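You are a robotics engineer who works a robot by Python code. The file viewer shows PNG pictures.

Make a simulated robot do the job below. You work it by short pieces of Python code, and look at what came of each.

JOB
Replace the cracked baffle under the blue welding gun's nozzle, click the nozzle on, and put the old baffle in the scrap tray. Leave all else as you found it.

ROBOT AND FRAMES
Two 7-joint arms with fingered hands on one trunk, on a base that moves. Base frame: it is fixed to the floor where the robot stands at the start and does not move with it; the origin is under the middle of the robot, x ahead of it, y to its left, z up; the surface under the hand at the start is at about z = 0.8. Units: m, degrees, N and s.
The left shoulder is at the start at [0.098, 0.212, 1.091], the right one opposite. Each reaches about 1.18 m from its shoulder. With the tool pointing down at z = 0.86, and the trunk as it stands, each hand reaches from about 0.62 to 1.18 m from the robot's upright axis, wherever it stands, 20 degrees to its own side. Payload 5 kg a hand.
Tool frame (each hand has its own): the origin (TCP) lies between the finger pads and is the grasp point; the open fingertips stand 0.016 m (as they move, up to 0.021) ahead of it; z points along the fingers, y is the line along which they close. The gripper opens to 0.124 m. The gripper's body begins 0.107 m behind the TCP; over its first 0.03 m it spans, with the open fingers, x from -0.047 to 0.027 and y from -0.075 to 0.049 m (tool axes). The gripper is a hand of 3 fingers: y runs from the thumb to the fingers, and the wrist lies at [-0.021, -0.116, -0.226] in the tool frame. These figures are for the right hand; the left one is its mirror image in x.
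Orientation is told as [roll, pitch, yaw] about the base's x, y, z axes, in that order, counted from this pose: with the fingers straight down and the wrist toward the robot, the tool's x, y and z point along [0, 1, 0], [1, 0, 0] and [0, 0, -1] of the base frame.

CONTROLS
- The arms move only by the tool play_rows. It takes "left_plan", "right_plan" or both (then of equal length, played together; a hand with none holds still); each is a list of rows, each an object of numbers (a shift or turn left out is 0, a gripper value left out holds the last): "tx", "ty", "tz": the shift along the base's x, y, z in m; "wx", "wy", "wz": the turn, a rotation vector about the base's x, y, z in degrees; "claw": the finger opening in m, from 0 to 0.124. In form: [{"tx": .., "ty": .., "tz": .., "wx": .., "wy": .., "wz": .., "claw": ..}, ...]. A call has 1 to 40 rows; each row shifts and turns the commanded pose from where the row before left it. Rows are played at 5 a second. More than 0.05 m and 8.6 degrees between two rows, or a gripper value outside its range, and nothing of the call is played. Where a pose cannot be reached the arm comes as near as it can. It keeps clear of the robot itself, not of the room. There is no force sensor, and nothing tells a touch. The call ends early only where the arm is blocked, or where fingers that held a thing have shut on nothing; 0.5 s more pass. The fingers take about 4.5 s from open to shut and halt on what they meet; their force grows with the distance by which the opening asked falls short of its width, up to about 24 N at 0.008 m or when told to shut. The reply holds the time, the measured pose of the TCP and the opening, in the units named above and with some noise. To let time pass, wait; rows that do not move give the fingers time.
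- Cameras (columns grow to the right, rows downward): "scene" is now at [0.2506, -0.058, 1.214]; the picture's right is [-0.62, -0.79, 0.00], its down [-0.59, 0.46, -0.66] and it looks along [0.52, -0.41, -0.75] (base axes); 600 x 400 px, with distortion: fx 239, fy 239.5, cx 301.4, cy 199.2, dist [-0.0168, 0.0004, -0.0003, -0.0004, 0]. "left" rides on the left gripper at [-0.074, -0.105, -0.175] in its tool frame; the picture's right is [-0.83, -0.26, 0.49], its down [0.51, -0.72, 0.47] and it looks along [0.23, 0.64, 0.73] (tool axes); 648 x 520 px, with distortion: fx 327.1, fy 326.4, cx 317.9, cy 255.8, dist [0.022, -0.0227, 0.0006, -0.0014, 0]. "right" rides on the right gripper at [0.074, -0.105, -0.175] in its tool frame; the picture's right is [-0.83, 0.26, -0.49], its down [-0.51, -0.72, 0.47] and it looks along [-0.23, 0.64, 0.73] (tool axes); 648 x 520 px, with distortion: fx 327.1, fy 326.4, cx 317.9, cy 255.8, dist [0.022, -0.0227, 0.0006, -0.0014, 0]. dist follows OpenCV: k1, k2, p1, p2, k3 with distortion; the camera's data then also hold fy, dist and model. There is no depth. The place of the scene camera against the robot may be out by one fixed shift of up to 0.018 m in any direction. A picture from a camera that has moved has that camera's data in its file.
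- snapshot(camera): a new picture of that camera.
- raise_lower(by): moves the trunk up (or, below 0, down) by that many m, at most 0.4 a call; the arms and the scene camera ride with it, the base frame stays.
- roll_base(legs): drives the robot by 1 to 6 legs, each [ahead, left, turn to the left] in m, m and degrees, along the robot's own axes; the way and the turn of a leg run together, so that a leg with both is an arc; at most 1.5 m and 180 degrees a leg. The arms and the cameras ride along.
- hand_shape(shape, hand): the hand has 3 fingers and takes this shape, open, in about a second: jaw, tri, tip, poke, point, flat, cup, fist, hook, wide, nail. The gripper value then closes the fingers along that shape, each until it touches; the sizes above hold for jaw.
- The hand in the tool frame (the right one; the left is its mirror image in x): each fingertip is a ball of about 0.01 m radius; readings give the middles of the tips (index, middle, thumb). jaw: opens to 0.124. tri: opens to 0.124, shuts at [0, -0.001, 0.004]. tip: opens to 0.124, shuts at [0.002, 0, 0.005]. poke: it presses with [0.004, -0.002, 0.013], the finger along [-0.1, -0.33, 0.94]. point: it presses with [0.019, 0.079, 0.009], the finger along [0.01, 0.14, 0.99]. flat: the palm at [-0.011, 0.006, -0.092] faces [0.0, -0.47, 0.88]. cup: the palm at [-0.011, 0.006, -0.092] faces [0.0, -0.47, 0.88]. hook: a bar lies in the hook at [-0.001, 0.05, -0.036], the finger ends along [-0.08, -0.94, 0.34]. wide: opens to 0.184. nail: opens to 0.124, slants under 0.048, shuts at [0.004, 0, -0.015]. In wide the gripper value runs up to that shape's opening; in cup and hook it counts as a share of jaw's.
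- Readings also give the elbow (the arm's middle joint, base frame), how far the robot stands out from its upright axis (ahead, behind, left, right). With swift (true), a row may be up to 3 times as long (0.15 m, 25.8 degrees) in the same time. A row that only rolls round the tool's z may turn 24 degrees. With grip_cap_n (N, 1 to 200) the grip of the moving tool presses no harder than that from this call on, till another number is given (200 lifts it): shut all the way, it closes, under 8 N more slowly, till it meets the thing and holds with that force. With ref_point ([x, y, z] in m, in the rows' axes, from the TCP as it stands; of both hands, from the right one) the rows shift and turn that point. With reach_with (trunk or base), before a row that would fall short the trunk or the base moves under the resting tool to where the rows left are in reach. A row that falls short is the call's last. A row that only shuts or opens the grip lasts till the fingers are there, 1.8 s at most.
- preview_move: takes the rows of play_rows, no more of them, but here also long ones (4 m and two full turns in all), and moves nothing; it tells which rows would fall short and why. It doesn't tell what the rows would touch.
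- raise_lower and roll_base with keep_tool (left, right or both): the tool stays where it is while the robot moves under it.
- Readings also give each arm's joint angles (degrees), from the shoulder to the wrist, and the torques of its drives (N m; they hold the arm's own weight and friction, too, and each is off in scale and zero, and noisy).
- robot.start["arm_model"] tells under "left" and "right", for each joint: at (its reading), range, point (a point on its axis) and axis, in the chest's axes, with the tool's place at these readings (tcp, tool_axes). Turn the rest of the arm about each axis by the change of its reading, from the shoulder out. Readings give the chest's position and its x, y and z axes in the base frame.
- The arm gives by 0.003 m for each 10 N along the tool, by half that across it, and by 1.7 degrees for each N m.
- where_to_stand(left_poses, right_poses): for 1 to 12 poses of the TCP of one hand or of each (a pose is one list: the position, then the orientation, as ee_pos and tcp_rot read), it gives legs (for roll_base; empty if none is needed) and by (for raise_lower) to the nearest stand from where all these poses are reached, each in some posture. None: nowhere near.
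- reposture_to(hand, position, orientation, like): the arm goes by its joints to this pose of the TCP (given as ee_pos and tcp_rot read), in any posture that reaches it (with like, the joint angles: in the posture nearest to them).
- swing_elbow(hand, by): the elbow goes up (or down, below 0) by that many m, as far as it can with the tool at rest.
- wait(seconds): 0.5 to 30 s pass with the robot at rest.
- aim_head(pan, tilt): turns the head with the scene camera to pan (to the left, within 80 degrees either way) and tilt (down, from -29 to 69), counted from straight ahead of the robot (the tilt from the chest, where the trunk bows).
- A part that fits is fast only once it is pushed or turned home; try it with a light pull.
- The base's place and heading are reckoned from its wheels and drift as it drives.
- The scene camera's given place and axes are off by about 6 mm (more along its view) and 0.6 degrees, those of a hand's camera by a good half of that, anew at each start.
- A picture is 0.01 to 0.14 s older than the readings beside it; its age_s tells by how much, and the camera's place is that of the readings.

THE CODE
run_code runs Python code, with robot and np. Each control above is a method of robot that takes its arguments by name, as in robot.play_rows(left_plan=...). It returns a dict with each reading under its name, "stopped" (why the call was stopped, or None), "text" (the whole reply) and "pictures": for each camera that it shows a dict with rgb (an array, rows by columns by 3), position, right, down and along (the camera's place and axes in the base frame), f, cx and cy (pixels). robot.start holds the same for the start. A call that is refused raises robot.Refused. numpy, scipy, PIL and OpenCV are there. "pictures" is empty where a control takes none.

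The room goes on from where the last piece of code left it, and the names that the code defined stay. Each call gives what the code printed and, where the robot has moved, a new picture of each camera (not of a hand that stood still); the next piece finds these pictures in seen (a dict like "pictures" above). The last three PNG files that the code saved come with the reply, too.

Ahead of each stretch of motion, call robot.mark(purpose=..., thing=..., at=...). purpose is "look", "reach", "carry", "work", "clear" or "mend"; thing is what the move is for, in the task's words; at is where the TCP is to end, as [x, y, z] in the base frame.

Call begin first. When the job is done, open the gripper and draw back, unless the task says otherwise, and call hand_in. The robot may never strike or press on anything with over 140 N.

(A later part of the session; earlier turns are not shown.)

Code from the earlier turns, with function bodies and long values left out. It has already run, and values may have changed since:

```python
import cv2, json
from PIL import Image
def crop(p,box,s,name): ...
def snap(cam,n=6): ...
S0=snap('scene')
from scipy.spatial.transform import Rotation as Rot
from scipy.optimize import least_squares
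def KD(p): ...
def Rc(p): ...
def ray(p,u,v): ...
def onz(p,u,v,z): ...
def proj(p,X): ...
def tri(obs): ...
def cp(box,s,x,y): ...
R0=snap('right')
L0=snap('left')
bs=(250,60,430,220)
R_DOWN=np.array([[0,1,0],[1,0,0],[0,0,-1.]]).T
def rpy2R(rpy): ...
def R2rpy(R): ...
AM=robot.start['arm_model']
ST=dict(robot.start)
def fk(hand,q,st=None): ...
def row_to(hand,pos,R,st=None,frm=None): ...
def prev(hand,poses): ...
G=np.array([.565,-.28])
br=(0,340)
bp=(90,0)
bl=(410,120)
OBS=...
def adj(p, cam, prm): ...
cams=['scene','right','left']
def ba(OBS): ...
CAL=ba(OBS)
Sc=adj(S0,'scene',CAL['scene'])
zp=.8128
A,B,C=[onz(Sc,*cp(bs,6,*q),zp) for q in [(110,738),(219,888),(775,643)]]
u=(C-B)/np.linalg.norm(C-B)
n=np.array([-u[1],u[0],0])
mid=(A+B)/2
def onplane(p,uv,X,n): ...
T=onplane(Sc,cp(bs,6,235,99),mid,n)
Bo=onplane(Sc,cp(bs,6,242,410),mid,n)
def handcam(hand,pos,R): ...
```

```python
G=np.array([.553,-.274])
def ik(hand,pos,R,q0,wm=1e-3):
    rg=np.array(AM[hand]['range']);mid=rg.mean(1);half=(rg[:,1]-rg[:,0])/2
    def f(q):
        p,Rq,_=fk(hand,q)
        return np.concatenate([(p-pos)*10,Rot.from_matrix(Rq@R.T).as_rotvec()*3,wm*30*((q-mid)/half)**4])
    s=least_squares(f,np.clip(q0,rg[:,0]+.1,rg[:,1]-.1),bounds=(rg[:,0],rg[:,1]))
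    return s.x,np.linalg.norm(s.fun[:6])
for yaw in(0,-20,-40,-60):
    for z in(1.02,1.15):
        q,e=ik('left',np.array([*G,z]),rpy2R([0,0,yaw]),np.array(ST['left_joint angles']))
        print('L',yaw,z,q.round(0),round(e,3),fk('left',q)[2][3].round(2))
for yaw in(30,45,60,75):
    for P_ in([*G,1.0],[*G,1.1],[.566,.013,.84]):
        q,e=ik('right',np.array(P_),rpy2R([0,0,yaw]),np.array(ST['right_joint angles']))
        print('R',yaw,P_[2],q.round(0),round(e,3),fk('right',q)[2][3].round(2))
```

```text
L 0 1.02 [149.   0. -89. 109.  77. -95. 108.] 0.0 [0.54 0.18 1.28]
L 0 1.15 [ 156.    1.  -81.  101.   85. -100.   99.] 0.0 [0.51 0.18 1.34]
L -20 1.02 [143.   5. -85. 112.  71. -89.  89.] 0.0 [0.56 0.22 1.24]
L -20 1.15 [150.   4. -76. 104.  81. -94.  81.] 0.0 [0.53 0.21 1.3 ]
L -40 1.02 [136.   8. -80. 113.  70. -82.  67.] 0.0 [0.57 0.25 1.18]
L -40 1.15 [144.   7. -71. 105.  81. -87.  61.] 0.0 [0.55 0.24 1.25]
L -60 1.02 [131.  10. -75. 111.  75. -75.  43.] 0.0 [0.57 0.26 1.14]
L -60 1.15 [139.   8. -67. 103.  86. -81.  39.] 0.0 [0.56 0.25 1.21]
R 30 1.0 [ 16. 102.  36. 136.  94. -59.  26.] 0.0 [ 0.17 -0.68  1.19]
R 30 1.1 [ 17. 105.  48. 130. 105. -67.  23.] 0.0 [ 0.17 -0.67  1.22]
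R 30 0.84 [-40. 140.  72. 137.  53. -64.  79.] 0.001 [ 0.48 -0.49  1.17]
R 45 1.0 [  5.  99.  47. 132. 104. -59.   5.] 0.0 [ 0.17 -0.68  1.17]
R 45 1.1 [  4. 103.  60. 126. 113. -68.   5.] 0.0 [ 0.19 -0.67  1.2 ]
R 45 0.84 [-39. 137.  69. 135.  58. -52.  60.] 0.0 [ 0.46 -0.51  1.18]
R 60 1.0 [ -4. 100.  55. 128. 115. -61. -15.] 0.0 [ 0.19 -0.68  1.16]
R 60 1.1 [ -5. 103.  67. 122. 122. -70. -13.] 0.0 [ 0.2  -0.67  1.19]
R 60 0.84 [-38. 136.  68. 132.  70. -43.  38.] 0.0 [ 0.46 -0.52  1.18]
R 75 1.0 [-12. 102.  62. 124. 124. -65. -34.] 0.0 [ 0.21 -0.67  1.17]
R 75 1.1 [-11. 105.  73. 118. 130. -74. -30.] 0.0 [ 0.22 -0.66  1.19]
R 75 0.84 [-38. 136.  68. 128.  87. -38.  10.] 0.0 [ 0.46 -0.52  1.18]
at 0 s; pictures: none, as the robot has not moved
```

```python
def segd(a,b,c,d):
    s=np.linspace(0,1,40)[:,None];A=a+(b-a)*s;B=c+(d-c)*s
    return np.min(np.linalg.norm(A[:,None]-B[None],axis=2))
def gunclear(hand,q):
    pts=fk(hand,q)[2]; g0=np.array([*G,.9]);g1=np.array([*G,1.058])
    return round(min(segd(pts[i],pts[i+1],g0,g1) for i in(2,3,4)),3)
def ike(hand,pos,R,q0,ez):
    rg=np.array(AM[hand]['range'])
    def f(q):
        p,Rq,pts=fk(hand,q)
        return np.concatenate([(p-pos)*10,Rot.from_matrix(Rq@R.T).as_rotvec()*3,[(pts[3][2]-ez)*.3]])
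    s=least_squares(f,np.clip(q0,rg[:,0]+.1,rg[:,1]-.1),bounds=(rg[:,0],rg[:,1]))
    return s.x,np.linalg.norm(s.fun[:6])
for yaw in(15,30,45,60):
    for ez in(.9,1.0,1.1,1.2,1.3):
        q,e=ike('right',np.array([.566,.013,.84]),rpy2R([0,0,yaw]),np.array([0,100,50,130,100,-60,0.]),ez)
        pts=fk('right',q)[2]
        print(yaw,ez,q.round(0),round(e,3),pts[3].round(2),pts[4].round(2),pts[5].round(2),gunclear('right',q))
print(robot.where_to_stand(right_poses=[[.566,.013,.84,0,0,30],[.553,-.274,1.0,0,0,45],[.615,-.72,.85,0,0,0]],left_poses=[[.553,-.274,1.02,0,0,-30],[.553,-.274,1.14,0,0,-30]])['text'])
```

```text
15 0.9 [-66. 142.  98. 138.  47. -92.  81.] 0.0 [ 0.49 -0.48  1.01] [ 0.51 -0.33  1.03] [ 0.46 -0.04  1.07] 0.056
15 1.0 [-66. 142.  98. 138.  47. -92.  81.] 0.0 [ 0.49 -0.48  1.01] [ 0.51 -0.33  1.03] [ 0.46 -0.04  1.07] 0.056
15 1.1 [-52. 142.  84. 138.  50. -83.  88.] 0.0 [ 0.5  -0.48  1.1 ] [ 0.51 -0.33  1.09] [ 0.46 -0.04  1.07] 0.058
15 1.2 [-37. 145.  69. 138.  52. -73.  97.] 0.0 [ 0.5  -0.46  1.2 ] [ 0.51 -0.32  1.16] [ 0.46 -0.04  1.07] 0.098
15 1.3 [-32. 147.  63. 138.  53. -69. 100.] 0.002 [ 0.49 -0.45  1.24] [ 0.51 -0.31  1.18] [ 0.46 -0.04  1.07] 0.116
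30 0.9 [-66. 138.  98. 137.  51. -80.  65.] 0.0 [ 0.47 -0.5   1.02] [ 0.5  -0.36  1.03] [ 0.48 -0.06  1.07] 0.061
30 1.0 [-66. 138.  98. 137.  51. -80.  65.] 0.0 [ 0.47 -0.5   1.02] [ 0.5  -0.36  1.03] [ 0.48 -0.06  1.07] 0.061
30 1.1 [-52. 138.  84. 137.  52. -72.  72.] 0.0 [ 0.48 -0.51  1.1 ] [ 0.5  -0.36  1.09] [ 0.48 -0.06  1.07] 0.063
30 1.2 [-36. 141.  67. 137.  53. -61.  81.] 0.0 [ 0.48 -0.49  1.2 ] [ 0.5  -0.35  1.16] [ 0.48 -0.06  1.07] 0.094
30 1.3 [-24. 147.  54. 137.  51. -51.  90.] 0.0 [ 0.47 -0.45  1.29] [ 0.5  -0.32  1.22] [ 0.48 -0.06  1.07] 0.13
45 0.9 [-66. 135.  99. 135.  58. -70.  48.] 0.0 [ 0.46 -0.52  1.02] [ 0.5  -0.38  1.03] [ 0.5  -0.08  1.07] 0.056
45 1.0 [-66. 135.  99. 135.  58. -70.  48.] 0.0 [ 0.46 -0.52  1.02] [ 0.5  -0.38  1.03] [ 0.5  -0.08  1.07] 0.056
45 1.1 [-52. 135.  84. 135.  59. -61.  54.] 0.0 [ 0.46 -0.52  1.1 ] [ 0.5  -0.38  1.09] [ 0.5  -0.08  1.07] 0.058
45 1.2 [-35. 138.  66. 135.  58. -49.  62.] 0.0 [ 0.46 -0.5   1.2 ] [ 0.5  -0.37  1.16] [ 0.5  -0.08  1.07] 0.085
45 1.3 [-21. 146.  50. 135.  54. -37.  74.] 0.0 [ 0.45 -0.46  1.3 ] [ 0.49 -0.34  1.23] [ 0.5  -0.08  1.07] 0.123
60 0.9 [-66. 134.  99. 132.  68. -62.  28.] 0.0 [ 0.45 -0.53  1.02] [ 0.5  -0.4   1.03] [ 0.53 -0.1   1.07] 0.043
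60 1.0 [-66. 134.  99. 132.  68. -62.  28.] 0.0 [ 0.45 -0.53  1.02] [ 0.5  -0.4   1.03] [ 0.53 -0.1   1.07] 0.043
60 1.1 [-52. 134.  84. 132.  69. -53.  32.] 0.0 [ 0.45 -0.53  1.1 ] [ 0.5  -0.4   1.09] [ 0.53 -0.1   1.07] 0.046
60 1.2 [-35. 137.  65. 132.  70. -40.  39.] 0.0 [ 0.46 -0.51  1.2 ] [ 0.5  -0.38  1.16] [ 0.53 -0.1   1.07] 0.073
60 1.3 [-20. 145.  48. 132.  66. -26.  49.] 0.0 [ 0.45 -0.47  1.3 ] [ 0.5  -0.35  1.23] [ 0.53 -0.1   1.07] 0.11
legs: []
by: 0.0
at 0 s; pictures: scene
```

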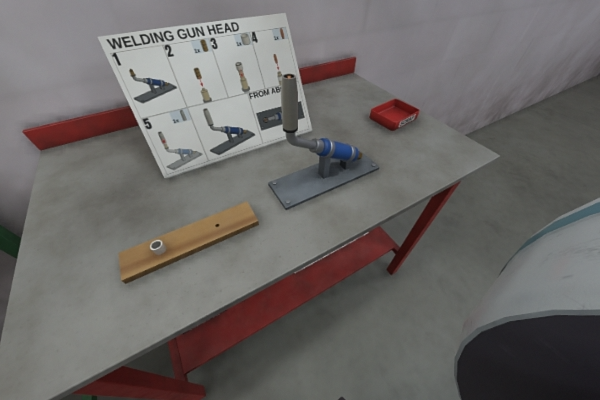

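```python
ST_real=ST
def fake(dx,dy,dz,th):
    s=dict(ST_real);Rz=Rot.from_euler('z',th,degrees=True).as_matrix()
    s['chest position']=Rz@np.array(ST_real['chest position'])+[dx,dy,dz]
    s['chest axes']=(Rz@np.array(ST_real['chest axes']).T).T
    return s
for off in[(0,0,0,0),(-.1,0,0,0),(0,.1,0,0),(-.1,.1,0,0),(-.12,.05,0,0),(-.15,0,0,0),(0,0,.15,0)]:
    ST=fake(*off);print(off)
    for nm,P_,yaw in(('board',[.566,.013,.84],25),('tray',[.615,-.72,.85],0)):
        out=[]
        for ez in(.9,1.05,1.2,1.3):
            q,e=ike('right',np.array(P_),rpy2R([0,0,yaw]),np.array([0,100,50,130,100,-60,0.]),ez+off[2])
            out.append((round(fk('right',q)[2][3][2],2),gunclear('right',q),int(q[3])))
        print('   ',nm,[tuple(map(float,o)) for o in out])
ST=ST_real
```

```text
(0, 0, 0, 0)
    board [(1.02, 0.061, 137.0), (1.05, 0.059, 137.0), (1.2, 0.095, 137.0), (1.27, 0.128, 137.0)]
    tray [(0.9, 0.468, 97.0), (1.05, 0.471, 97.0), (1.1, 0.471, 97.0), (1.1, 0.471, 97.0)]
(-0.1, 0, 0, 0)
    board [(1.02, 0.107, 123.0), (1.05, 0.106, 123.0), (1.2, 0.128, 123.0), (1.25, 0.147, 123.0)]
    tray [(1.09, 0.471, 84.0), (1.09, 0.471, 84.0), (1.2, 0.471, 84.0), (1.3, 0.469, 84.0)]
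(0, 0.1, 0, 0)
    board [(1.04, 0.105, 140.0), (1.05, 0.104, 140.0), (1.2, 0.124, 140.0), (1.3, 0.158, 140.0)]
    tray [(0.9, 0.443, 81.0), (1.05, 0.465, 81.0), (1.1, 0.466, 81.0), (1.1, 0.466, 81.0)]
(-0.1, 0.1, 0, 0)
    board [(1.03, 0.14, 127.0), (1.05, 0.139, 127.0), (1.2, 0.154, 127.0), (1.3, 0.181, 127.0)]
    tray [(1.08, 0.464, 67.0), (1.08, 0.464, 67.0), (1.2, 0.46, 67.0), (1.26, 0.451, 67.0)]
(-0.12, 0.05, 0, 0)
    board [(1.02, 0.13, 122.0), (1.05, 0.129, 122.0), (1.2, 0.146, 122.0), (1.3, 0.177, 122.0)]
    tray [(1.08, 0.47, 73.0), (1.08, 0.47, 73.0), (1.2, 0.469, 73.0), (1.28, 0.461, 73.0)]
(-0.15, 0, 0, 0)
    board [(1.02, 0.128, 116.0), (1.05, 0.126, 116.0), (1.2, 0.145, 116.0), (1.23, 0.154, 116.0)]
    tray [(1.08, 0.471, 77.0), (1.08, 0.471, 77.0), (1.2, 0.471, 77.0), (1.3, 0.466, 77.0)]
(0, 0, 0.15, 0)
    board [(1.15, 0.076, 132.0), (1.2, 0.087, 132.0), (1.27, 0.113, 132.0), (1.27, 0.113, 132.0)]
    tray [(1.05, 0.471, 93.0), (1.2, 0.471, 93.0), (1.24, 0.471, 93.0), (1.24, 0.471, 93.0)]
at 0 s; pictures: none, as the robot has not moved
```

```python
robot.mark(purpose='look',thing='the floor beside the robot',at=list(ST['left_ee_pos']))
r=robot.aim_head(pan=72,tilt=55); ST=r
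print(r['text'])
SL=snap('scene',3);crop(SL,(0,0,600,400),2,'a.png')
```

```text
clock: 2.3
left_ee_pos: [0.8316, 0.0206, 1.1631]
left_tcp_rot: [0.1, 0.0, 0.0]
left_gripper_width: 0.1235
left_shape: jaw
left_fingertips: [[-0.0087, 0.0712, 0.0041], [0.0162, 0.0704, 0.0044], [-0.0001, -0.0725, 0.0023]]
left_joint angles: [120.1, 14.8, -41.3, 89.0, 42.8, -115.2, 44.4]
left_joint torques: [38.51, 5.81, 19.05, 3.43, -0.06, 0.69, -0.06]
left_elbow: [0.5675, 0.3107, 1.072]
right_ee_pos: [0.6308, -0.5735, 1.2111]
right_tcp_rot: [0.0, 0.0, 0.0]
right_gripper_width: 0.1235
right_shape: jaw
right_fingertips: [[0.0089, 0.0708, 0.0041], [-0.0159, 0.0725, 0.0047], [0.0, -0.0726, 0.0018]]
right_joint angles: [39.0, 106.7, 24.6, 96.9, 102.7, -78.2, 13.9]
right_joint torques: [17.64, 41.26, 23.32, -6.08, -0.33, 0.71, 0.19]
right_elbow: [0.1219, -0.6674, 1.2441]
trunk travel left (down, up): [-0.28, 0.283]
robot x, y, heading: [-0.0002, -0.0022, -0.0]
stands out: [0.928, 0.297, 0.402, 0.747]
chest position: [0.0826, -0.0003, 1.1034]
chest axes: [[0.8099, 0.0, -0.5865], [0.0, 1.0, 0.0], [0.5865, 0.0, 0.8099]]
head pan, tilt: [72.0, 55.1]
at 2 s; pictures: scene, a.png
```

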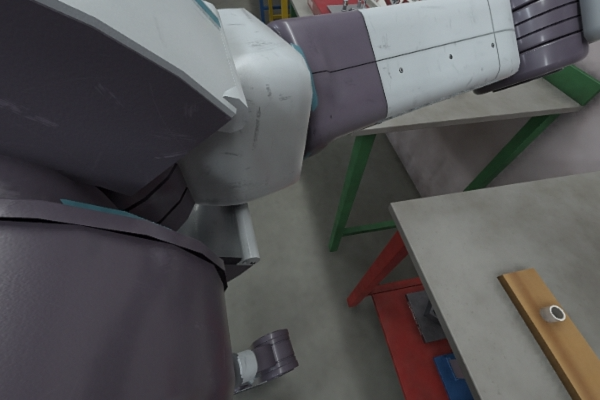

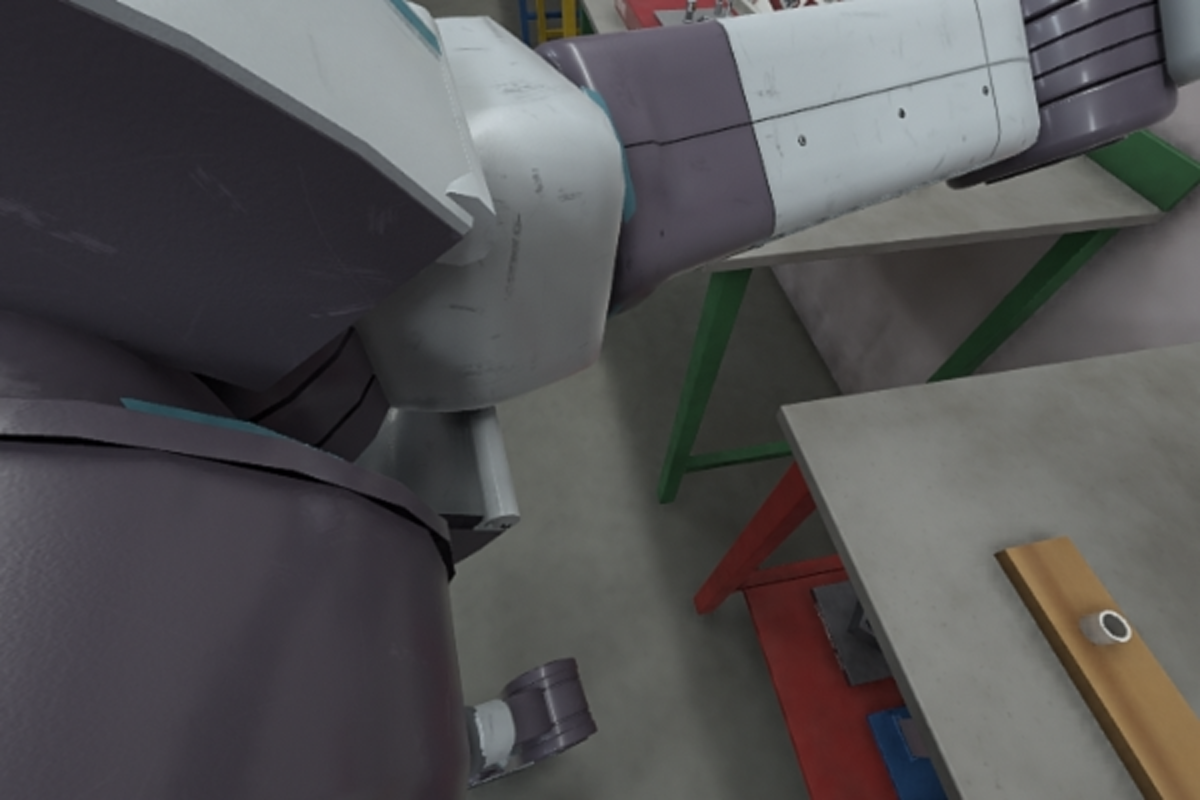

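```python
def show(r,hands=('left','right')):
    global ST
    ST=r
    print('t',r['clock'],'stopped',r['stopped'],'base',r['robot x, y, heading'],'chest',r['chest position'])
    for h in hands: print(h,r[h+'_ee_pos'],r[h+'_tcp_rot'],'w',r[h+'_gripper_width'],'tips',r[h+'_fingertips'],'\n   q',r[h+'_joint angles'],'tau',r[h+'_joint torques'],'elb',r[h+'_elbow'])
    ex=[l for l in r['text'].split('\n') if l.split(':')[0] not in r]
    if ex: print('  ||',ex)
robot.mark(purpose='reach',thing="the welding gun's nozzle",at=[.553,-.274,1.02])
r=robot.aim_head(pan=-34,tilt=38)
r=robot.roll_base(legs=[[-.10,.10,0]]);show(r)
S1=snap('scene');R1=snap('right');L1=snap('left')
```

```text
t 6.7 stopped None base [-0.0992, 0.0996, -0.2] chest [-0.0168, 0.0982, 1.1017]
left [0.7336, 0.1177, 1.1636] [0.1, 0.0, 0.0] w 0.1235 tips [[-0.0087, 0.0712, 0.0041], [0.0162, 0.0704, 0.0044], [-0.0001, -0.0725, 0.0023]] 
   q [120.1, 14.8, -41.3, 89.0, 42.8, -115.2, 44.4] tau [38.33, 4.91, 17.95, 4.21, 0.29, 0.46, 0.24] elb [0.4688, 0.4081, 1.069]
right [0.531, -0.4768, 1.2119] [0.0, 0.0, -0.1] w 0.1235 tips [[0.0089, 0.0708, 0.0041], [-0.0159, 0.0725, 0.0047], [0.0, -0.0726, 0.0018]] 
   q [39.0, 106.7, 24.6, 97.0, 102.7, -78.2, 13.9] tau [17.7, 41.32, 23.57, -6.23, -0.3, 0.68, 0.19] elb [0.0236, -0.567, 1.2443]
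at 7 s; pictures: scene, right, left
```

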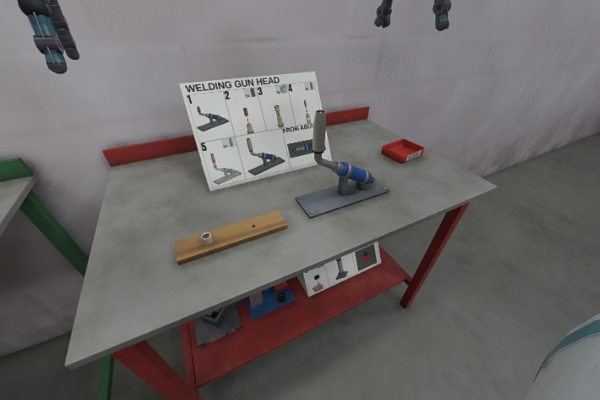

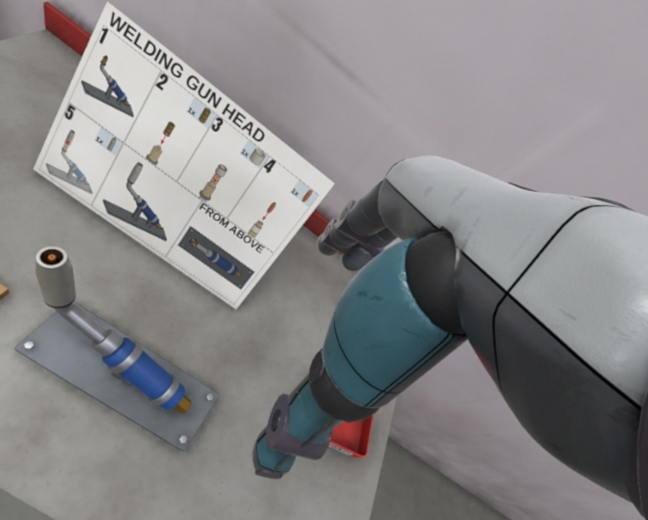

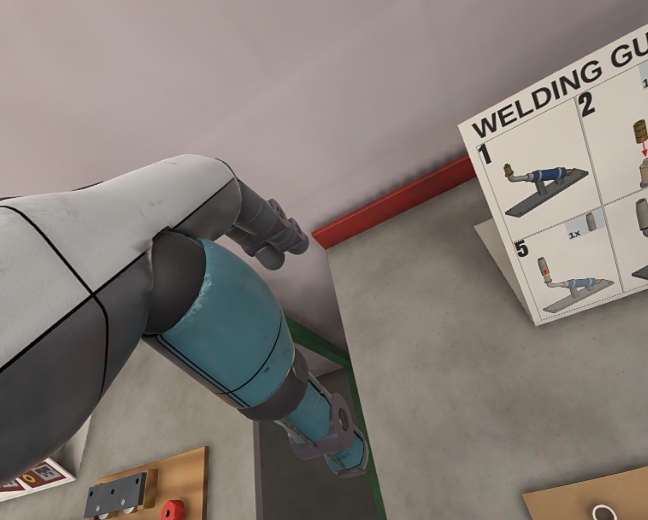

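```python
def zoom(p,c,h,s,marks=None):
    im=p['fl'] if 'fl' in p else p['rgb'].astype(float)
    hx,hy=(h,h) if np.isscalar(h) else h
    x0=int(round(c[0]))-hx;y0=int(round(c[1]))-hy
    M=np.array([[s,0,(-x0+.5)*s-.5],[0,s,(-y0+.5)*s-.5]],float)
    o=cv2.warpAffine(im.astype(np.float32),M,(2*hx*s,2*hy*s),flags=cv2.INTER_CUBIC)
    o=np.clip(o,0,255).astype(np.uint8).copy()
    step=10 if s>=5 else 20
    for x in range(x0,x0+2*hx):
        if x%step==0:
            X=int((x-x0+.5)*s);cv2.line(o,(X,0),(X,8),(255,255,0),1);cv2.putText(o,str(x),(X-12,20),0,.38,(255,255,0),1)
    for y in range(y0,y0+2*hy):
        if y%step==0:
            Y=int((y-y0+.5)*s);cv2.line(o,(0,Y),(8,Y),(255,255,0),1);cv2.putText(o,str(y),(10,Y+4),0,.38,(255,255,0),1)
    for m in (marks or []):
        pts,col=m
        pts=(np.atleast_2d(pts)-[x0,y0]+.5)*s-.5
        for q in pts: cv2.circle(o,(int(round(q[0])),int(round(q[1]))),1 if len(pts)>8 else 3,col,-1)
    return o
def save(name,*ims):
    H=max(i.shape[0] for i in ims)
    Image.fromarray(np.hstack([np.pad(i,((0,H-i.shape[0]),(0,4),(0,0))) for i in ims])).save(name)
def circ(c,r,n=40,ax=(0,0,1)):
    ax=np.array(ax,float);ax/=np.linalg.norm(ax);a=np.cross(ax,[1,0,0] if abs(ax[0])<.9 else [0,1,0]);a/=np.linalg.norm(a);b=np.cross(ax,a)
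    t=np.linspace(0,2*np.pi,n,endpoint=False)[:,None];return np.array(c)+r*(np.cos(t)*a+np.sin(t)*b)
S1c=adj(S1,'scene',CAL['scene']);R1c=adj(R1,'right',CAL['right']);L1c=adj(L1,'left',CAL['left'])
model=np.vstack([circ(T,.0103),circ(Bo,.0135)])
def tipsW(r,h): return np.array(r[h+'_ee_pos'])+np.array(r[h+'_fingertips'])@rpy2R(r[h+'_tcp_rot']).T
save('a.png',zoom(S1c,(320,135),(25,35),12,[(proj(S1c,model),(0,255,0))]),zoom(R1c,(55,278),(30,42),10,[(proj(R1c,model),(0,255,0))]))
save('b.png',zoom(S1c,(55,45),(40,40),7,[(proj(S1c,tipsW(ST,'left')),(0,255,0))]),zoom(S1c,(415,20),(50,25),7,[(proj(S1c,tipsW(ST,'right')),(0,255,0))]))
save('c.png',zoom(R1c,(320,350),(90,150),3,[(proj(R1c,tipsW(ST,'right')),(0,255,0))]),zoom(L1c,(310,350),(90,150),3,[(proj(L1c,tipsW(ST,'left')),(0,255,0))]))
```

```text
at 7 s; pictures: a.png, b.png, c.png
```

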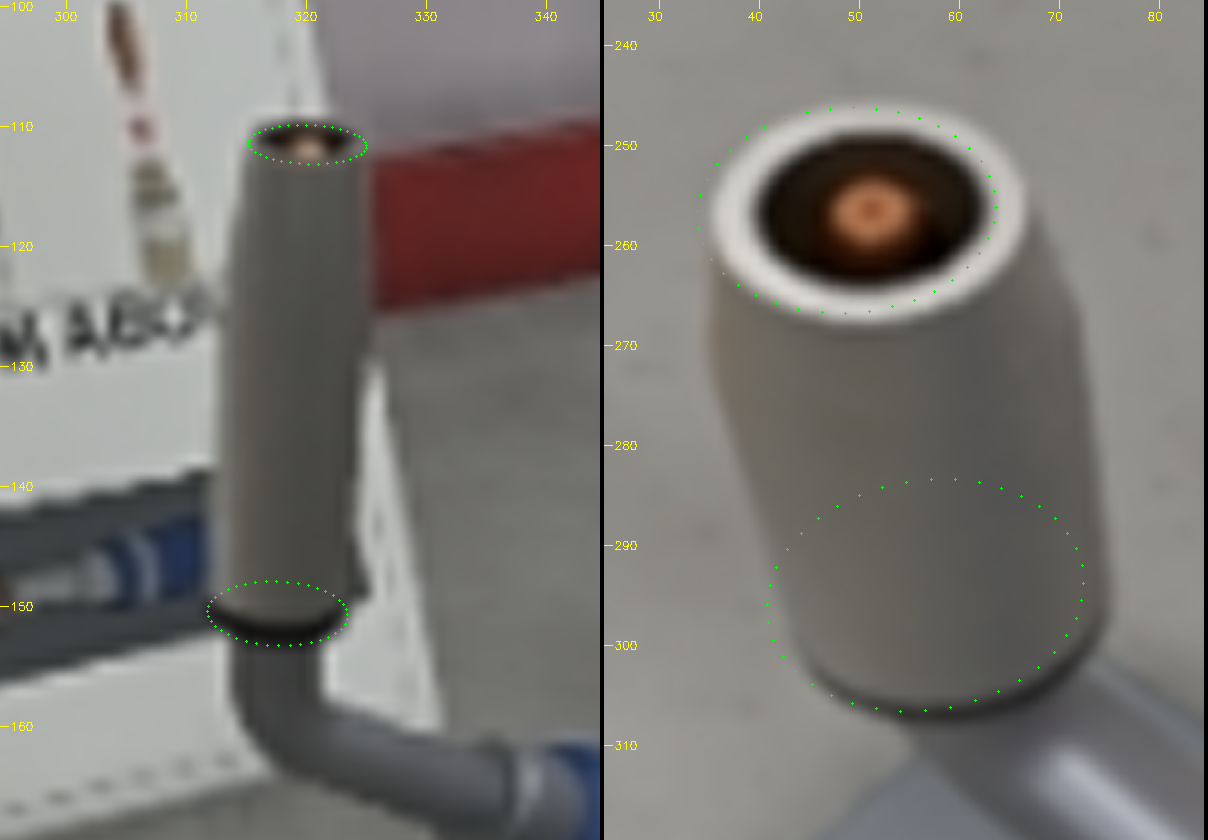

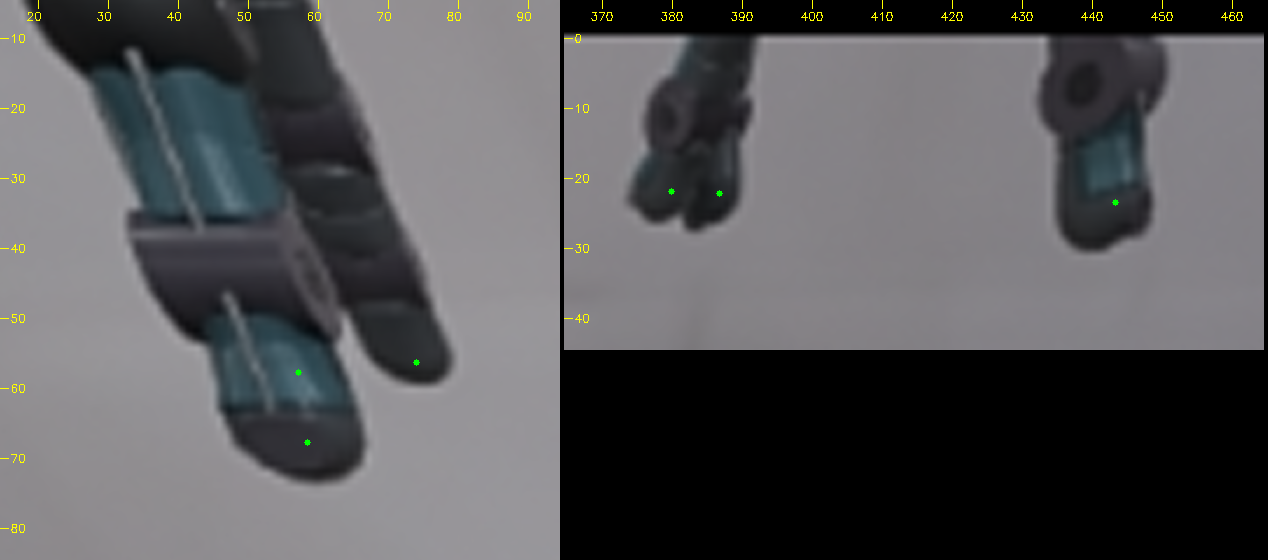

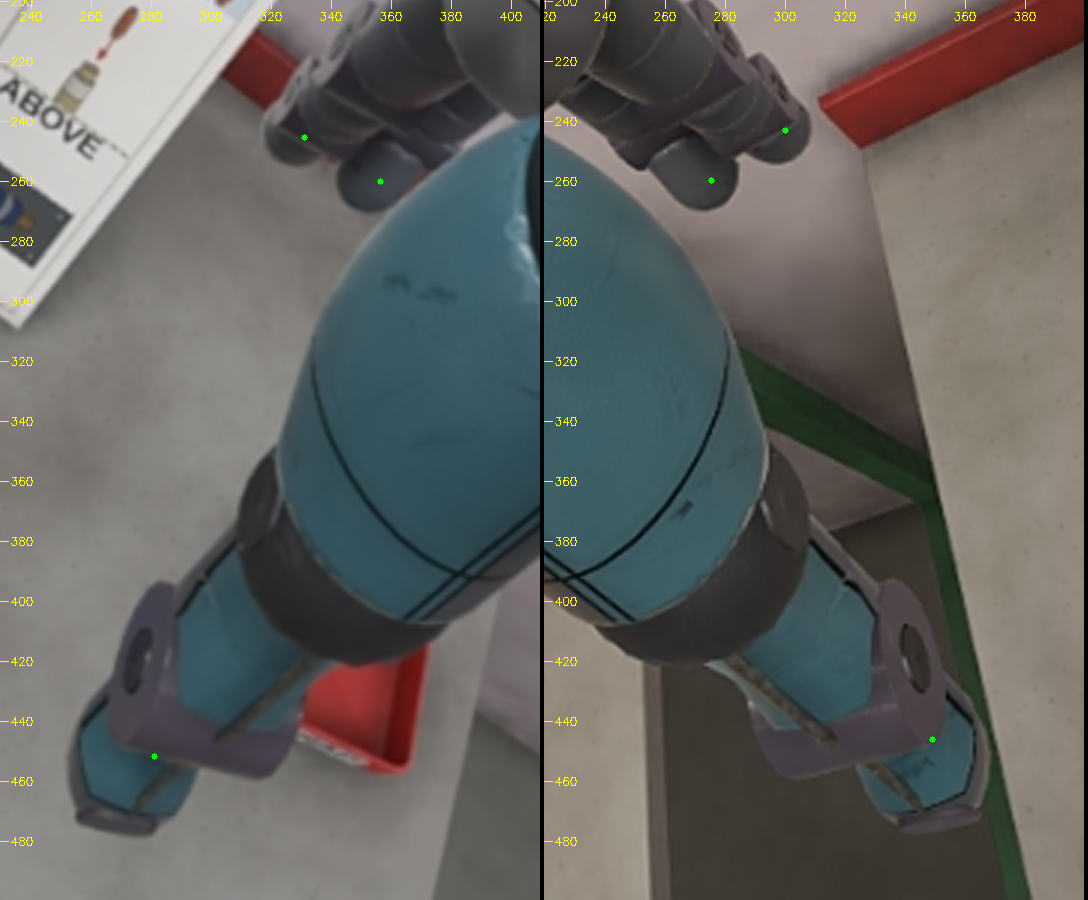

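```python
print(R0['position'],R1['position'],L0['position'],L1['position'])
print(tri([(S1c,320.1,111.5),(R1c,51.1,256.6),(Sc,*cp(bs,6,235,99))]))
def mkrows(p0,R0_,way,w0=None,vmax=.04,wmax=7,n=None,round_=0.0):
    # way: list of (pos,R,claw); smooth speed profile along the polyline, corners rounded
    Ps=[np.array(p0,float)]+[np.array(w[0],float) for w in way]; Rs=[R0_]+[w[1] for w in way]
    Ws=[w0]+[w[2] for w in way]
    c=[0]
    for i in range(len(way)):
        c.append(c[-1]+max(np.linalg.norm(Ps[i+1]-Ps[i])/vmax,np.degrees(Rot.from_matrix(Rs[i+1]@Rs[i].T).magnitude())/wmax,1e-3))
    c=np.array(c); L=c[-1]
    if n is None: n=int(np.ceil(L+ (2 if L>2 else 1)))
    v=np.minimum(1,np.minimum(np.arange(1,n+1),np.arange(n,0,-1))/3); s=np.concatenate([[0],np.cumsum(v)]); s=s/s[-1]*L
    from scipy.spatial.transform import Slerp
    sl=Slerp(c,Rot.from_matrix(np.array(Rs)));Pa=np.array(Ps)
    def at(x):
        h=min(round_,x,L-x); xs=np.linspace(x-h,x+h,21)
        return np.array([np.interp(xs,c,Pa[:,k]).mean() for k in range(3)])
    s=np.clip(s,0,L);rows=[]
    for i in range(n):
        d=at(s[i+1])-at(s[i]); w=(sl(s[i+1])*sl(s[i]).inv()).as_rotvec(degrees=True)
        row=dict(zip(('tx','ty','tz','wx','wy','wz'),map(float,[*d,*w])))
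        if w0 is not None: row['claw']=float(np.clip(np.interp(s[i+1],c,Ws),0,.124))
        rows.append(row)
    return rows
def cur(h): return np.array(ST[h+'_ee_pos']),rpy2R(ST[h+'_tcp_rot'])
G=np.array([.553,-.276])
RL=rpy2R([0,0,-25]); offL=np.array([.0037,.0018,0])
tgt=np.array([*G,1.10])-RL@offL
rows=mkrows(*cur('left'),[(tgt+[.01,.025,.025],RL,.075),(tgt,RL,.07)],w0=.124,round_=.8)
print(len(rows),robot.preview_move(left_plan=rows)['text'])
robot.mark(purpose='reach',thing="the welding gun's nozzle",at=[*map(float,tgt[:2]),1.019])
r=robot.play_rows(left_plan=rows);show(r)
S2=snap('scene');R2=snap('right');L2=snap('left')
```

```text
[ 0.5261 -0.5003  1.3874] [ 0.4279 -0.4042  1.3867] [ 0.7264 -0.0542  1.3367] [0.6279 0.0435 1.3375]
(array([ 0.5539, -0.2752,  1.0577]), [0.0002, 0.0002, 0.0001])
14 every row is in reach
left fingertips at the last pose, as now bent (base frame): [[0.61, -0.317, 1.096], [0.621, -0.294, 1.095], [0.484, -0.248, 1.098]]
t 10.0 stopped None base [-0.0992, 0.0997, -0.2] chest [-0.0168, 0.0993, 1.1028]
left [0.5478, -0.279, 1.0989] [0.1, -0.1, -25.0] w 0.0705 tips [[-0.0077, 0.0451, 0.0054], [0.0149, 0.0452, 0.006], [0.0004, -0.0454, 0.0033]] 
   q [146.0, -5.6, -82.2, 84.8, 75.2, -83.0, 68.1] tau [32.81, 13.97, 25.73, -6.25, -0.11, 0.0, 0.19] elb [0.4421, 0.2295, 1.2566]
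right [0.5316, -0.4759, 1.2123] [0.0, 0.0, -0.1] w 0.1235 tips [[0.0089, 0.0708, 0.0041], [-0.0159, 0.0725, 0.0047], [0.0, -0.0726, 0.0018]] 
   q [39.0, 106.8, 24.7, 96.9, 102.8, -78.3, 13.9] tau [18.33, 41.88, 23.67, -6.33, -0.32, 0.68, 0.16] elb [0.0203, -0.5648, 1.2449]
at 10 s; pictures: scene, left
```

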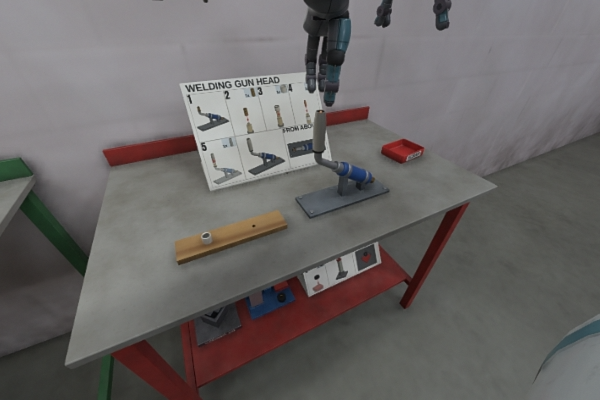

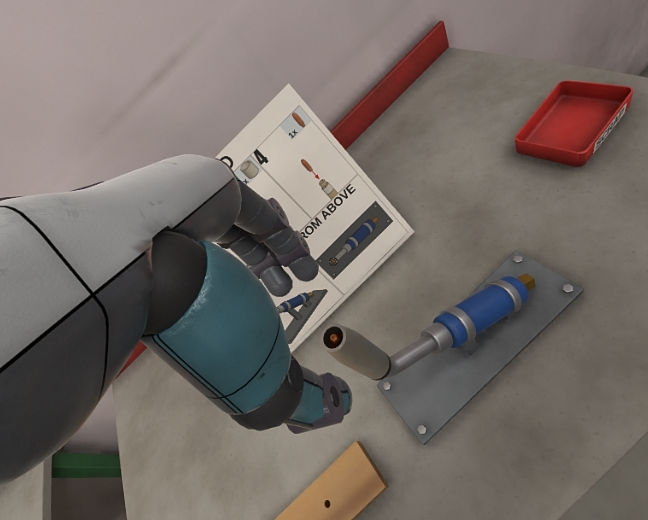

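```python
def C(p,cam): return adj(p,cam,CAL[cam])
T=np.array([.5539,-.2752,1.0577]);Bo=np.array([.5539,-.2752,.969])
model=np.vstack([circ(T,.0105),circ(Bo,.0135)])
S2c,R2c,L2c=C(S2,'scene'),C(R2,'right'),C(L2,'left')
tw=tipsW(ST,'left')
g=(0,255,0);m_=(255,0,255)
save('a.png',zoom(S2c,(320,110),(25,50),9,[(proj(S2c,model),g),(proj(S2c,tw),m_)]),zoom(R2c,(70,250),(70,90),5,[(proj(R2c,model),g),(proj(R2c,tw),m_)]))
save('b.png',zoom(L2c,(350,340),(100,100),5,[(proj(L2c,model),g),(proj(L2c,tw),m_)]))
save('c.png',R2['rgb'])
```

```text
at 10 s; pictures: a.png, b.png, c.png
```

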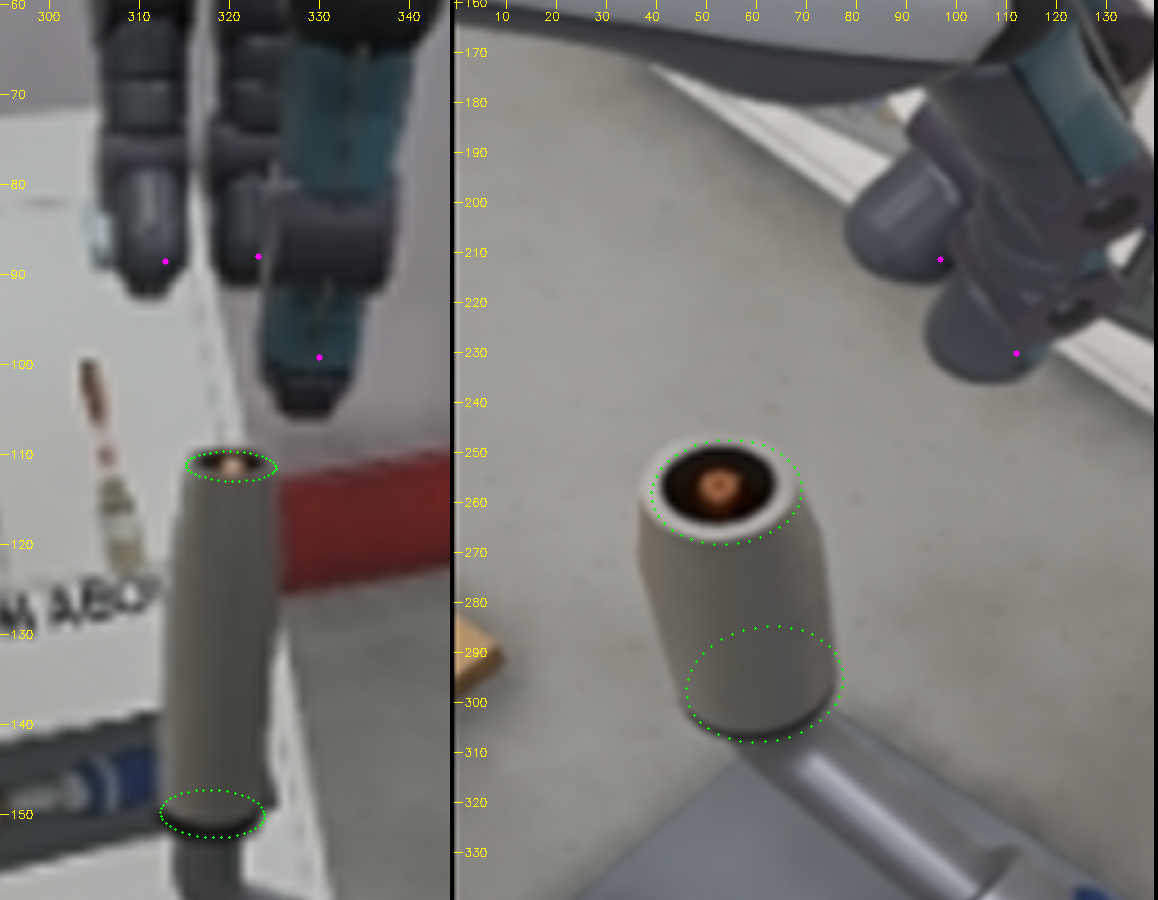

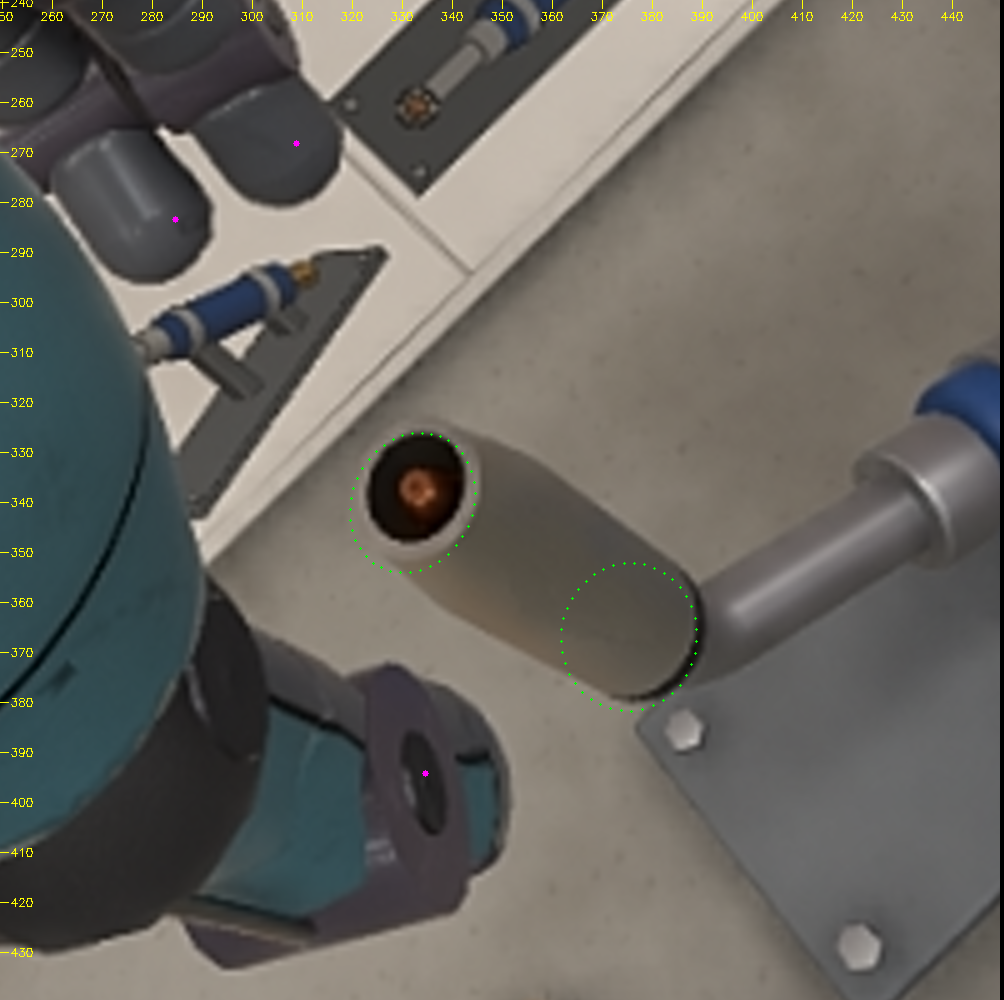

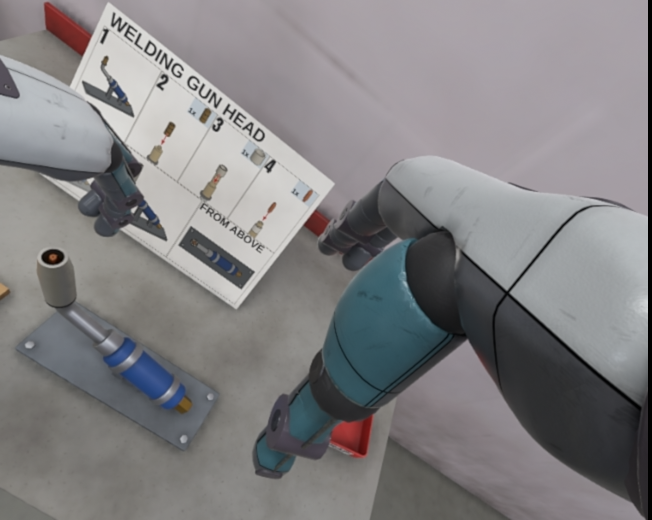

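```python
Tn=tri([(S2c,320.2,111.2),(R2c,52.6,256.7),(L2c,332.7,337.3)]);print(Tn)
mi=tri([(S2c,311.0,88.3),(R2c,90.5,204.5),(L2c,279.5,283)]);ix=tri([(S2c,321.8,87.5),(R2c,106.5,225),(L2c,305.5,268.5)])
print(ix,mi,tw)
for h,p,s in(('left',L0,robot.start),('left',L2,ST),('right',R0,robot.start),('right',R2,ST)):
    Rt=rpy2R(s[h+'_tcp_rot']);print(h,Rt.T@(p['position']-s[h+'_ee_pos']),(Rt.T@Rc(p)).T.ravel())
print(fk('left',ST['left_joint angles'])[0],tgt)
r=robot.snapshot(camera='left');print(r['text'])
```

```text
(array([ 0.5539, -0.2754,  1.0584]), [0.0005, 0.0015, 0.0017])
(array([ 0.5858, -0.3014,  1.0956]), [0.0007, 0.0019, 0.0019]) (array([ 0.5966, -0.2802,  1.095 ]), [0.0013, 0.0025, 0.0023]) [[ 0.5854 -0.305   1.0936]
 [ 0.5951 -0.2846  1.093 ]
 [ 0.5068 -0.2594  1.0955]]
left [-0.0745 -0.1052 -0.1737] [-0.8313 -0.2624  0.49    0.5059 -0.7224  0.4715  0.2303  0.6398  0.7332]
left [-0.0728 -0.1046 -0.173 ] [-0.8314 -0.2613  0.4904  0.5054 -0.7223  0.4721  0.2309  0.6403  0.7326]
right [ 0.0731 -0.1047 -0.1763] [-0.8308  0.2615 -0.4913 -0.506  -0.7225  0.4712 -0.2317  0.6401  0.7326]
right [ 0.0736 -0.1042 -0.1741] [-0.8301  0.2631 -0.4917 -0.508  -0.7206  0.4719 -0.2301  0.6415  0.7318]
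[ 0.5485 -0.2773  1.0994] [ 0.5498 -0.2786  1.1   ]
taken
at 10 s; pictures: none, as the robot has not moved
```

```python
from scipy.ndimage import map_coordinates, gaussian_filter
def gray(p): return (p['fl'] if 'fl' in p else p['rgb'].astype(float)).mean(2)
def patch(p,X,e1,e2,h,res=.0005):
    a=np.arange(-h,h+res/2,res);A,B=np.meshgrid(a,a)
    W=X+A.reshape(-1,1)*e1+B.reshape(-1,1)*e2
    if ((W-p['position'])@p['along']).min()<.05: return None
    n=(W-p['position'])@Rc(p)
    if np.abs(n[:,:2]/n[:,2:]).max()>1.4: return None
    uv=proj(p,W);H,Wd=p['rgb'].shape[:2]
    if uv.min()<1 or uv[:,0].max()>Wd-2 or uv[:,1].max()>H-2: return None
    return map_coordinates(gray(p),[uv[:,1],uv[:,0]],order=1).reshape(A.shape).astype(np.float32)
def match(pref,p,X,e1,e2,h=.014,sr=.007):
    a=patch(pref,X,e1,e2,h);b=patch(p,X,e1,e2,h+sr)
    if a is None or b is None: return None
    a=gaussian_filter(a,2.5);b=gaussian_filter(b,2.5)
    m=cv2.matchTemplate(b,a,cv2.TM_CCOEFF_NORMED);j,i=np.unravel_index(m.argmax(),m.shape)
    if m.max()<.9 or min(i,j)==0 or max(i,j)==m.shape[0]-1: return None
    z=m[j-1:j+2,i-1:i+2].astype(float);gx=np.array([z[1,2]-z[1,0],z[2,1]-z[0,1]])/2
    Hh=np.array([[z[1,2]+z[1,0]-2*z[1,1],(z[2,2]+z[0,0]-z[0,2]-z[2,0])/4],[0,z[2,1]+z[0,1]-2*z[1,1]]]);Hh[1,0]=Hh[0,1]
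    ev=np.linalg.eigvalsh(-Hh)
    if ev[0]<.15*ev[1]: return None
    d=(np.array([i,j])-np.linalg.solve(Hh,gx)-(m.shape[0]-1)/2)*.0005
    return proj(p,X+d[0]*e1+d[1]*e2)[0]
pBR=np.array([0.7146,-0.465,0.8082]);pTR=np.array([0.8619,-0.4851,1.0684]);pTL=np.array([0.9167,-0.0712,1.0699]);pBL=np.array([0.7685,-0.0519,0.8112])
e1=(pBR-pBL)/np.linalg.norm(pBR-pBL);e2=(pTL-pBL)/np.linalg.norm(pTL-pBL);npn=np.cross(e1,e2)
FE=[]
msk=np.zeros((520,648),np.uint8);cv2.fillPoly(msk,[proj(R1c,[pBL,pBR,pTR,pTL]).astype(np.int32)],255);msk=cv2.erode(msk,np.ones((17,17)))
for q in cv2.goodFeaturesToTrack(gaussian_filter(gray(R1),1.2).astype(np.float32),45,.03,15,mask=msk,blockSize=7)[:,0]:
    FE.append((onplane(R1c,q,(pBL+pTR)/2,npn),e1,e2,'R1'))
ex,ey=np.array([1.,0,0]),np.array([0,1.,0])
for q in[(28.5,344.5),(210,396),(183,439)]: FE.append((onz(R1c,*q,.815),ex,ey,'R1'))
FE.append((onz(L2c,327,503,.822),ex,ey,'L2'))
FE.append((onz(L2c,358,441,.822),ex,ey,'L2'))
PICS={'S0':(S0,'scene',0),'R0':(R0,'right',0),'L0':(L0,'left',0),'S1':(S1,'scene',1),'R1':(R1,'right',1),'L1':(L1,'left',1),'S2':(S2,'scene',1),'R2':(R2,'right',1),'L2':(L2,'left',1)}
OB={}
def addmatches(nm):
    p,cam,_=PICS[nm];k=0
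    for i,(X,a,b,ref) in enumerate(FE):
        pr=C(*PICS[ref][:2])
        uv=proj(pr,X)[0] if nm==ref else match(pr,C(p,cam),X,a,b)
        if uv is not None: OB.setdefault('f%d'%i,{})[nm]=uv;k+=1
    return k
for nm in PICS: print(nm,addmatches(nm))
OB['noztop']={'S0':cp(bs,6,235,99),'S1':(320.1,111.3),'R1':(51.1,256.6),'S2':(320.2,111.2),'R2':(52.6,256.7),'L2':(332.7,337.3)}
save('a.png',zoom(R1,(345,250),(35,30),10),zoom(L1,(283,250),(35,30),10))
save('b.png',zoom(L2,(290,275),(35,30),10),zoom(R2,(100,215),(35,30),10))
```

```text
S0 41
R0 32
L0 15
S1 42
R1 48
L1 15
S2 40
R2 38
L2 14
at 10 s; pictures: a.png, b.png
```

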